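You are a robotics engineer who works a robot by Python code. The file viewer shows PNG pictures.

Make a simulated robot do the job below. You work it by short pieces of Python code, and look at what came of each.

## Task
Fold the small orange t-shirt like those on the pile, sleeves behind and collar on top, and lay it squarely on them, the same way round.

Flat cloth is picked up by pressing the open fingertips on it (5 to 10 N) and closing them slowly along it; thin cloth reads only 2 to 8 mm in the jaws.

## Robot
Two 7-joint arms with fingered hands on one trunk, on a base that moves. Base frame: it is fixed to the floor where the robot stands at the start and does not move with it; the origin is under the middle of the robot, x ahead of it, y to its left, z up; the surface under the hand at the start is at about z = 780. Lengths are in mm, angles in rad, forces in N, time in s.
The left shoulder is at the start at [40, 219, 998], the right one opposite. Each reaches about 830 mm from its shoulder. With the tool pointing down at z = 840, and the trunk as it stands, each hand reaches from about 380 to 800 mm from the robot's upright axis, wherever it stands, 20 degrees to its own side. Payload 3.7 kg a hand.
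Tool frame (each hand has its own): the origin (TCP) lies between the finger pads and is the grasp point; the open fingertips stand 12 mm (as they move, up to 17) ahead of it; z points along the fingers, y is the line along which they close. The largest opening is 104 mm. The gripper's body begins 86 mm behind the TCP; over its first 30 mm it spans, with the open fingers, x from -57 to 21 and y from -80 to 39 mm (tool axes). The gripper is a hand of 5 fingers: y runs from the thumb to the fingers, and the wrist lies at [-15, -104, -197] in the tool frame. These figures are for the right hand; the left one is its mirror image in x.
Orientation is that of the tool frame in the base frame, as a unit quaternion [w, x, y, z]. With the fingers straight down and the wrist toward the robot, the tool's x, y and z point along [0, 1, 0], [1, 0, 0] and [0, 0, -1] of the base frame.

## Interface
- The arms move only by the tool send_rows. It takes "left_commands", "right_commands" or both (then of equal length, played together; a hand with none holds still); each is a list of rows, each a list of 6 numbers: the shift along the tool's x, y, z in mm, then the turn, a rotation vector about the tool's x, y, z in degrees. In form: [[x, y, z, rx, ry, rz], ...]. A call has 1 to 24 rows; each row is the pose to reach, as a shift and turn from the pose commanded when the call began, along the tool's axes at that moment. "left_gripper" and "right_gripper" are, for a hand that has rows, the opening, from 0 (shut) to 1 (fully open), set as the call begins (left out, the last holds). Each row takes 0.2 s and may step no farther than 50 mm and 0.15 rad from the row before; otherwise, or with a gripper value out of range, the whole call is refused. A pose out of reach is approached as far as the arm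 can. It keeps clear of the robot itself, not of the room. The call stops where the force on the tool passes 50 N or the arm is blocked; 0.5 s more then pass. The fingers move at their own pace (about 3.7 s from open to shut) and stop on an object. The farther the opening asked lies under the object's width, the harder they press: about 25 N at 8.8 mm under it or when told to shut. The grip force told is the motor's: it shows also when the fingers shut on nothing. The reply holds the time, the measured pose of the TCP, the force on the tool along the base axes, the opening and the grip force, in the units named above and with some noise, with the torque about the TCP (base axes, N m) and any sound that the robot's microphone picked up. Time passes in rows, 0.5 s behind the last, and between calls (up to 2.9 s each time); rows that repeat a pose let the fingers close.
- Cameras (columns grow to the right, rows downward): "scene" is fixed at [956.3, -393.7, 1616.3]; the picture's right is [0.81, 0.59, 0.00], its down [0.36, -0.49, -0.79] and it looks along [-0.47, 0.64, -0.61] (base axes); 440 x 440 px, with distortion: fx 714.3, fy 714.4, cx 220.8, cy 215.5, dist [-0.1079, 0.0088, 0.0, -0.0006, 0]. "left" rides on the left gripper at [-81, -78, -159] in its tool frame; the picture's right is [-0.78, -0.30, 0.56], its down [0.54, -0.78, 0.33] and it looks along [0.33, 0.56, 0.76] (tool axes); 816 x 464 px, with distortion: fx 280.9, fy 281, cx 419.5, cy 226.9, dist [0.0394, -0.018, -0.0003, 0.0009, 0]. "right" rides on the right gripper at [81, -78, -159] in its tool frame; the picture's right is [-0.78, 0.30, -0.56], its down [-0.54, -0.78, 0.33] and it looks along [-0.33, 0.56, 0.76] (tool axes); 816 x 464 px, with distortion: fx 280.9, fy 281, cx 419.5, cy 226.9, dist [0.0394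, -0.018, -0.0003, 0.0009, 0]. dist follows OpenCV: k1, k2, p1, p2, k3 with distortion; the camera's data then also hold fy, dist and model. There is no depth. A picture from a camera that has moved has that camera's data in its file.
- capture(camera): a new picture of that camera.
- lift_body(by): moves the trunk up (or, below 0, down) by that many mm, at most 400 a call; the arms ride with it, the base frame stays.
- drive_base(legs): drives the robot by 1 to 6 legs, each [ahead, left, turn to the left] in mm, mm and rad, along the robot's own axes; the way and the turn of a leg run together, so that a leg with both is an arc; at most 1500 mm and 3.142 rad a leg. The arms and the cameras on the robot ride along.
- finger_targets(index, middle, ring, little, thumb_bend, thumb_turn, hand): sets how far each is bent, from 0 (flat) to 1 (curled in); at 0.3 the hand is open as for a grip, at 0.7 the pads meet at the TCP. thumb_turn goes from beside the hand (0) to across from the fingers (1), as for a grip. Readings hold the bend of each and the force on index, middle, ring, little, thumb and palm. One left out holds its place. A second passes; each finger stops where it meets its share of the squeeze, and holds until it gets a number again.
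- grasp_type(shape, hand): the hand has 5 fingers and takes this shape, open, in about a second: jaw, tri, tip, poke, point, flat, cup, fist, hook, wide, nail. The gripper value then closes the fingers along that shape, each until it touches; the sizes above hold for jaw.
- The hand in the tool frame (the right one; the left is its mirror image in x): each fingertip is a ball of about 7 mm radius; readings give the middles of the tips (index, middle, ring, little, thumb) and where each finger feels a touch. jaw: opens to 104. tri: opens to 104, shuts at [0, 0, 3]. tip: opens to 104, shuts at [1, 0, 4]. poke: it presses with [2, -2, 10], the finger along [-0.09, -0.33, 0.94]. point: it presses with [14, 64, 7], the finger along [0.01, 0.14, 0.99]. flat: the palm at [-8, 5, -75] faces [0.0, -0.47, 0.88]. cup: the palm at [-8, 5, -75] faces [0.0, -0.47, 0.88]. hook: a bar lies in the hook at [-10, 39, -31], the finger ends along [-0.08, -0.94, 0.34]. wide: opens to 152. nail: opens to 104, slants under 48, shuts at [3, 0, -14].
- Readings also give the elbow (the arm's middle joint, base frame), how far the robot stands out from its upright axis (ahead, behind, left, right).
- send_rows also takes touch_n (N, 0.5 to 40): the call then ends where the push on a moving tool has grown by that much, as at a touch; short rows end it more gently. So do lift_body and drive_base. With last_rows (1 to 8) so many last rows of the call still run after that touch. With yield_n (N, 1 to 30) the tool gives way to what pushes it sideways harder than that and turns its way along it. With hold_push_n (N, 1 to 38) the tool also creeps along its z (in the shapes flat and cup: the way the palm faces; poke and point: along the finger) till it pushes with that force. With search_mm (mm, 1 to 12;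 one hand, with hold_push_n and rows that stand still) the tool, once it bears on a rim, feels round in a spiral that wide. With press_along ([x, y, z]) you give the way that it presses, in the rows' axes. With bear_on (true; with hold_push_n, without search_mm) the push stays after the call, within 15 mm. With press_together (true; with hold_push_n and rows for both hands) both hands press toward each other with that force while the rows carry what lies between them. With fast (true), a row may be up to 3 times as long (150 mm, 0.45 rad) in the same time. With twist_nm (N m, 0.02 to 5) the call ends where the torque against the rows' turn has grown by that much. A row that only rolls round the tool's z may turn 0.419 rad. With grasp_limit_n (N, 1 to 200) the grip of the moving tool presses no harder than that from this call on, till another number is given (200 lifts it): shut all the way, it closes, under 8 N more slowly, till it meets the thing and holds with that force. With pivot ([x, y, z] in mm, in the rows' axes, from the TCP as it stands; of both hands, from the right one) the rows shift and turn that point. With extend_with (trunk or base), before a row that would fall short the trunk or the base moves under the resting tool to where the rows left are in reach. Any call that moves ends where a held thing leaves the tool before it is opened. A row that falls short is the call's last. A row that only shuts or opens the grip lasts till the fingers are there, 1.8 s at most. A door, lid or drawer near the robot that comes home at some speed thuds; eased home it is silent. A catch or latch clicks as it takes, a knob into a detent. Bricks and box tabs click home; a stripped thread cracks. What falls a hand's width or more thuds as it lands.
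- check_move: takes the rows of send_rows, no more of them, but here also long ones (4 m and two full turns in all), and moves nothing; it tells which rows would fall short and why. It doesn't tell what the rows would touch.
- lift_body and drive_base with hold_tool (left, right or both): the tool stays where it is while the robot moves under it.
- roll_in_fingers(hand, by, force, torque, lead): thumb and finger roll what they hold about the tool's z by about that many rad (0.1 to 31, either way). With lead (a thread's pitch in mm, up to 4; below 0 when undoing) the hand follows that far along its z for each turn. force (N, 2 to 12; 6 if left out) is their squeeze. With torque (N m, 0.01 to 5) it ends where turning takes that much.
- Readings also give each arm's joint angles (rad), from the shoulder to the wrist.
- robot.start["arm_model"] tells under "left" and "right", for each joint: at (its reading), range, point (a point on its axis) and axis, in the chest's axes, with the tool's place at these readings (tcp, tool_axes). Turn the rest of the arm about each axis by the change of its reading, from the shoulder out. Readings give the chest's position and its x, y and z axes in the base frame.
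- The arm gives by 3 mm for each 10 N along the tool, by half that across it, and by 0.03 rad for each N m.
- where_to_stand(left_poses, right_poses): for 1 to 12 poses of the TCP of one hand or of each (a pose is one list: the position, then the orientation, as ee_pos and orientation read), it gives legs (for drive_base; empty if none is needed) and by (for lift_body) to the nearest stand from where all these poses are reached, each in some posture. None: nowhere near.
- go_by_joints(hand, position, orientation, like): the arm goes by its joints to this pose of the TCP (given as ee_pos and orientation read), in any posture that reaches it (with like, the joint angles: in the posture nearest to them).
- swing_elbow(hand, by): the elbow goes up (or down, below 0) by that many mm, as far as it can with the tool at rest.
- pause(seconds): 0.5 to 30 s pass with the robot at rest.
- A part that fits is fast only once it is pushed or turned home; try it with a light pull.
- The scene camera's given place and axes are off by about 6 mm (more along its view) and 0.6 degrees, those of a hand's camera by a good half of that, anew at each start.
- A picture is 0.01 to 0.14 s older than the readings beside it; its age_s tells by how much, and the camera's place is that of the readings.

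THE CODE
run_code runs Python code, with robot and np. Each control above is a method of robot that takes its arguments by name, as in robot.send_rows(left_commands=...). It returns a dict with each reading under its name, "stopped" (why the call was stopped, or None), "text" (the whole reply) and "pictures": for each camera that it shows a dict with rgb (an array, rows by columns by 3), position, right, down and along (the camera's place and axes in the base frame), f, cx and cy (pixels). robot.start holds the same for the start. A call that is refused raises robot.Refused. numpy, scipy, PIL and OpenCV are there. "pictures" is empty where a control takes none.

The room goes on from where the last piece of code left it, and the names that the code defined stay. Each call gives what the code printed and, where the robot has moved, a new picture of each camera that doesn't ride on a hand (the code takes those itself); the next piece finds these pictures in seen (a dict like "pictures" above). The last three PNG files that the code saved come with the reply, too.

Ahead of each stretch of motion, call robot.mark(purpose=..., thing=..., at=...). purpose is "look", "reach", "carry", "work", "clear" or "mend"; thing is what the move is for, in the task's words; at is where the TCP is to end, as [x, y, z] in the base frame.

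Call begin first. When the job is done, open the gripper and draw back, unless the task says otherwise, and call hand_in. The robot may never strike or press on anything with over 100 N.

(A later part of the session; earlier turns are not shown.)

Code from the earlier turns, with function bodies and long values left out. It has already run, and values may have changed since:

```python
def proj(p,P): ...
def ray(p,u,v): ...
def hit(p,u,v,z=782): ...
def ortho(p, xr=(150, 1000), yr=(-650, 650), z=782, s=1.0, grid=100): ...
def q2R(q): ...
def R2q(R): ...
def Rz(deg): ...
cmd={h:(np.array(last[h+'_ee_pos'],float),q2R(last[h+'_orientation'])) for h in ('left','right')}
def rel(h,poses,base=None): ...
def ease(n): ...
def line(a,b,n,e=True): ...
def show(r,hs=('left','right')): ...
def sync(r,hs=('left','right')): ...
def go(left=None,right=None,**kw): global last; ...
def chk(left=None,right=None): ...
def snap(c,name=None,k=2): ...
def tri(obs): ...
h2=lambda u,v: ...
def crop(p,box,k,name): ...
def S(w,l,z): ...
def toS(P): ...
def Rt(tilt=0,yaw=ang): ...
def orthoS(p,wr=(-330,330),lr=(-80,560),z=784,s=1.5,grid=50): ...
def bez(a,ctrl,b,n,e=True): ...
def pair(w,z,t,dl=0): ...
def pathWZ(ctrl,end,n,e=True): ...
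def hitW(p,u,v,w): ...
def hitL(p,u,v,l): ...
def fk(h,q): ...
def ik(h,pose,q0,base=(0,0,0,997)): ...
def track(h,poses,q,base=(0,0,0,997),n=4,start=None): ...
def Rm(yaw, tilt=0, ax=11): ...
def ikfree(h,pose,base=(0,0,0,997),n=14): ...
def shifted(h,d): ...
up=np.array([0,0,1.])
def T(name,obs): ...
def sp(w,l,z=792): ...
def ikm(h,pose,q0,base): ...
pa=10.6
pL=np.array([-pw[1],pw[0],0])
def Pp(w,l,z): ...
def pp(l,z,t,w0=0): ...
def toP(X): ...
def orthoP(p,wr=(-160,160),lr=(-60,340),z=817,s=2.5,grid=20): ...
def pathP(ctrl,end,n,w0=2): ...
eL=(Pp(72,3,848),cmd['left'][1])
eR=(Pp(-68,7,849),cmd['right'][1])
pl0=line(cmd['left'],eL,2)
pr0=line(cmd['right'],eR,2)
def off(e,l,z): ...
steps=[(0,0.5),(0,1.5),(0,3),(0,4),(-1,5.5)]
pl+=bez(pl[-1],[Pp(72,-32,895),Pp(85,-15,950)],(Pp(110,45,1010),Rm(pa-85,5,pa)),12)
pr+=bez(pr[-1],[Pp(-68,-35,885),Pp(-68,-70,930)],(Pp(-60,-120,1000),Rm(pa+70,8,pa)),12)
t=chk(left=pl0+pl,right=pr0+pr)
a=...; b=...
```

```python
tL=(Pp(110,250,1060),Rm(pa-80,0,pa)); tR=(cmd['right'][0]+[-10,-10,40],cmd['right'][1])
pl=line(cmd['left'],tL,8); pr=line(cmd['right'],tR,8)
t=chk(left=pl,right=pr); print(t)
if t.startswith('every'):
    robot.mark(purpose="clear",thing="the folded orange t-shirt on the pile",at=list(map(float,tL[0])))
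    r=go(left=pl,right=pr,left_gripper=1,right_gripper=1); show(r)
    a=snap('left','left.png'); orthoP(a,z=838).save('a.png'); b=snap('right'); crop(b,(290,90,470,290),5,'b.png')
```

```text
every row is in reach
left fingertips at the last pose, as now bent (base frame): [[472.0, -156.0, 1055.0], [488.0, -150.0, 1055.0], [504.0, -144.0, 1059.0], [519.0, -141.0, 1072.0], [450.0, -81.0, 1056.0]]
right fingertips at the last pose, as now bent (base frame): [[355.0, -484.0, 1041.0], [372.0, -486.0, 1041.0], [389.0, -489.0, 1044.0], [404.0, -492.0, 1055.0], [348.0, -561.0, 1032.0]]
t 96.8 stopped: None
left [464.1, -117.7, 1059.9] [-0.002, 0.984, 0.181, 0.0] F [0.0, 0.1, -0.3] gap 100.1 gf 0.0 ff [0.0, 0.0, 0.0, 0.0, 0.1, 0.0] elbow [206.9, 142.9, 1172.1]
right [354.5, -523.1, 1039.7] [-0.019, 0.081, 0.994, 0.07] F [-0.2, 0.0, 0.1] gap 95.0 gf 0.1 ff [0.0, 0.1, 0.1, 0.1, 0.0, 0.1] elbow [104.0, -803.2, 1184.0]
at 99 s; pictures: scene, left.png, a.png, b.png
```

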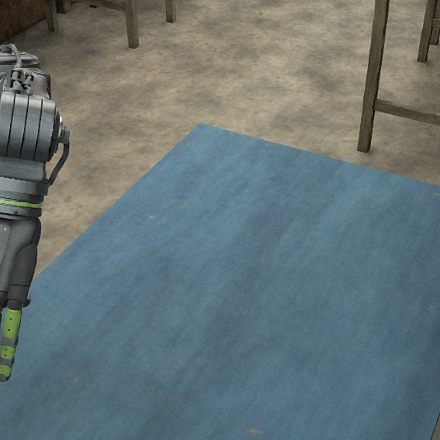

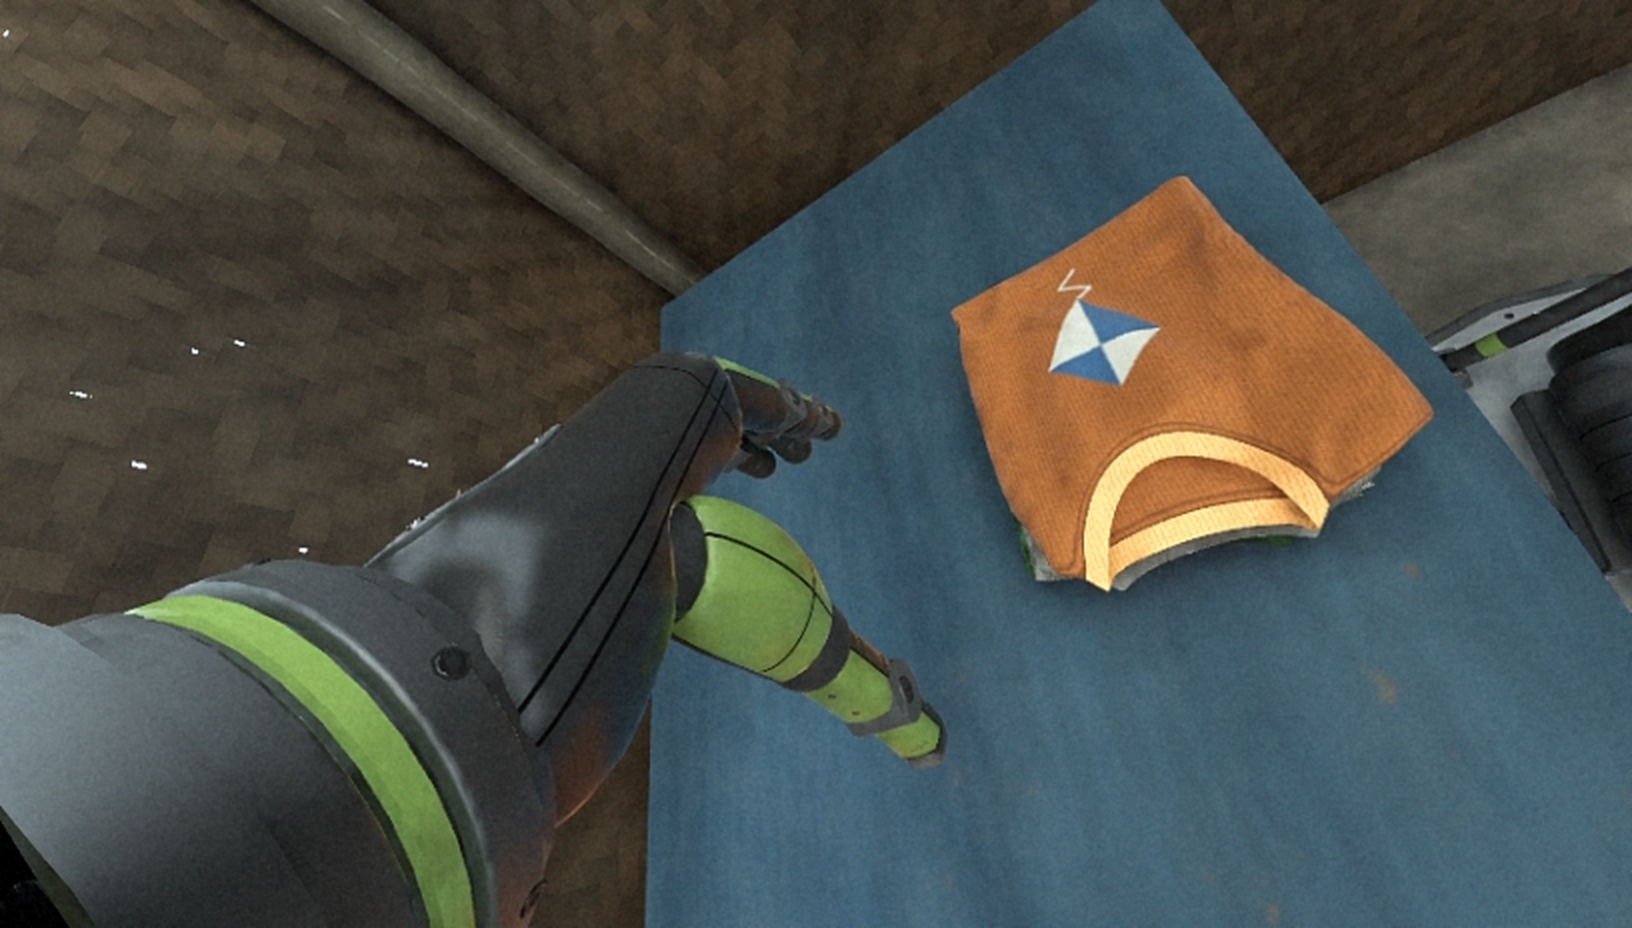

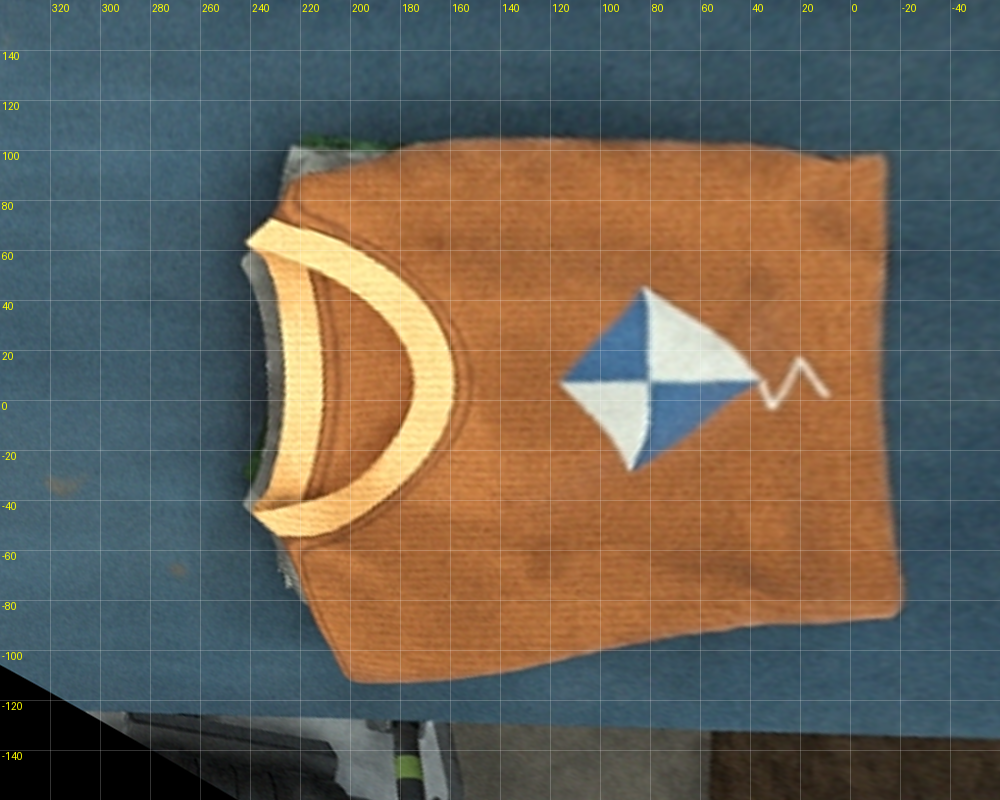

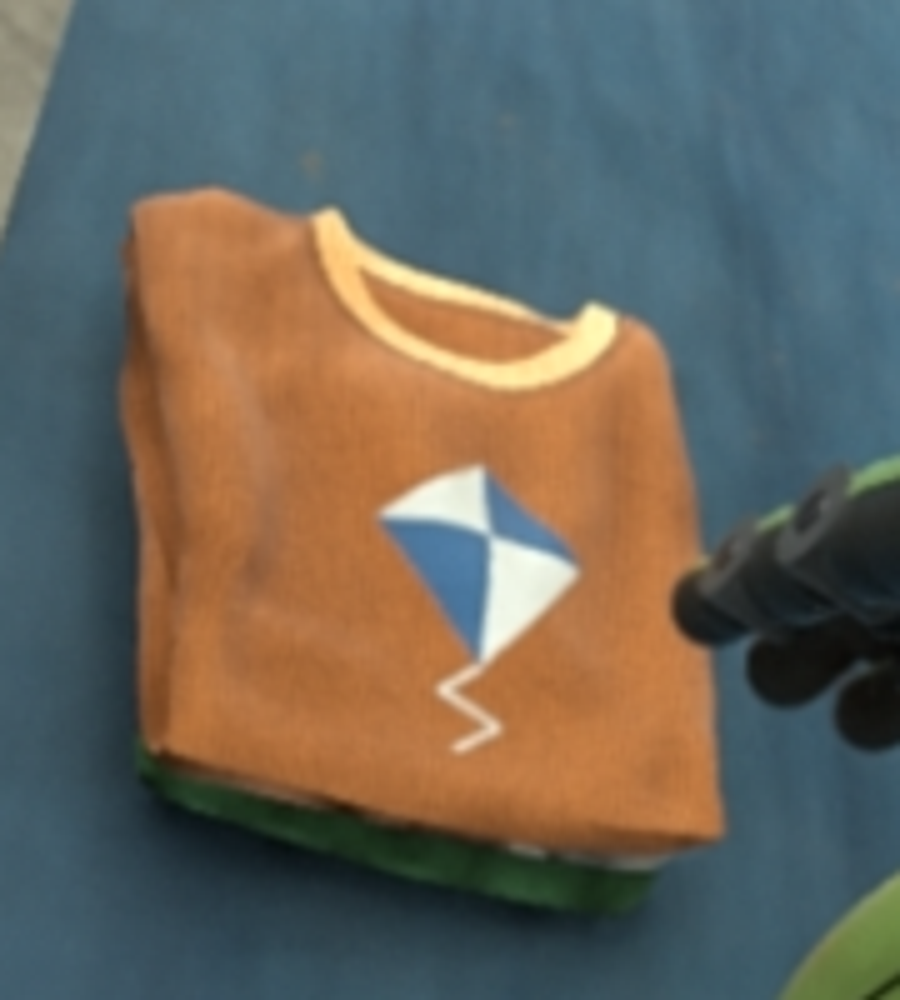

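Request:
hand_in()

```text
Handed in.
```

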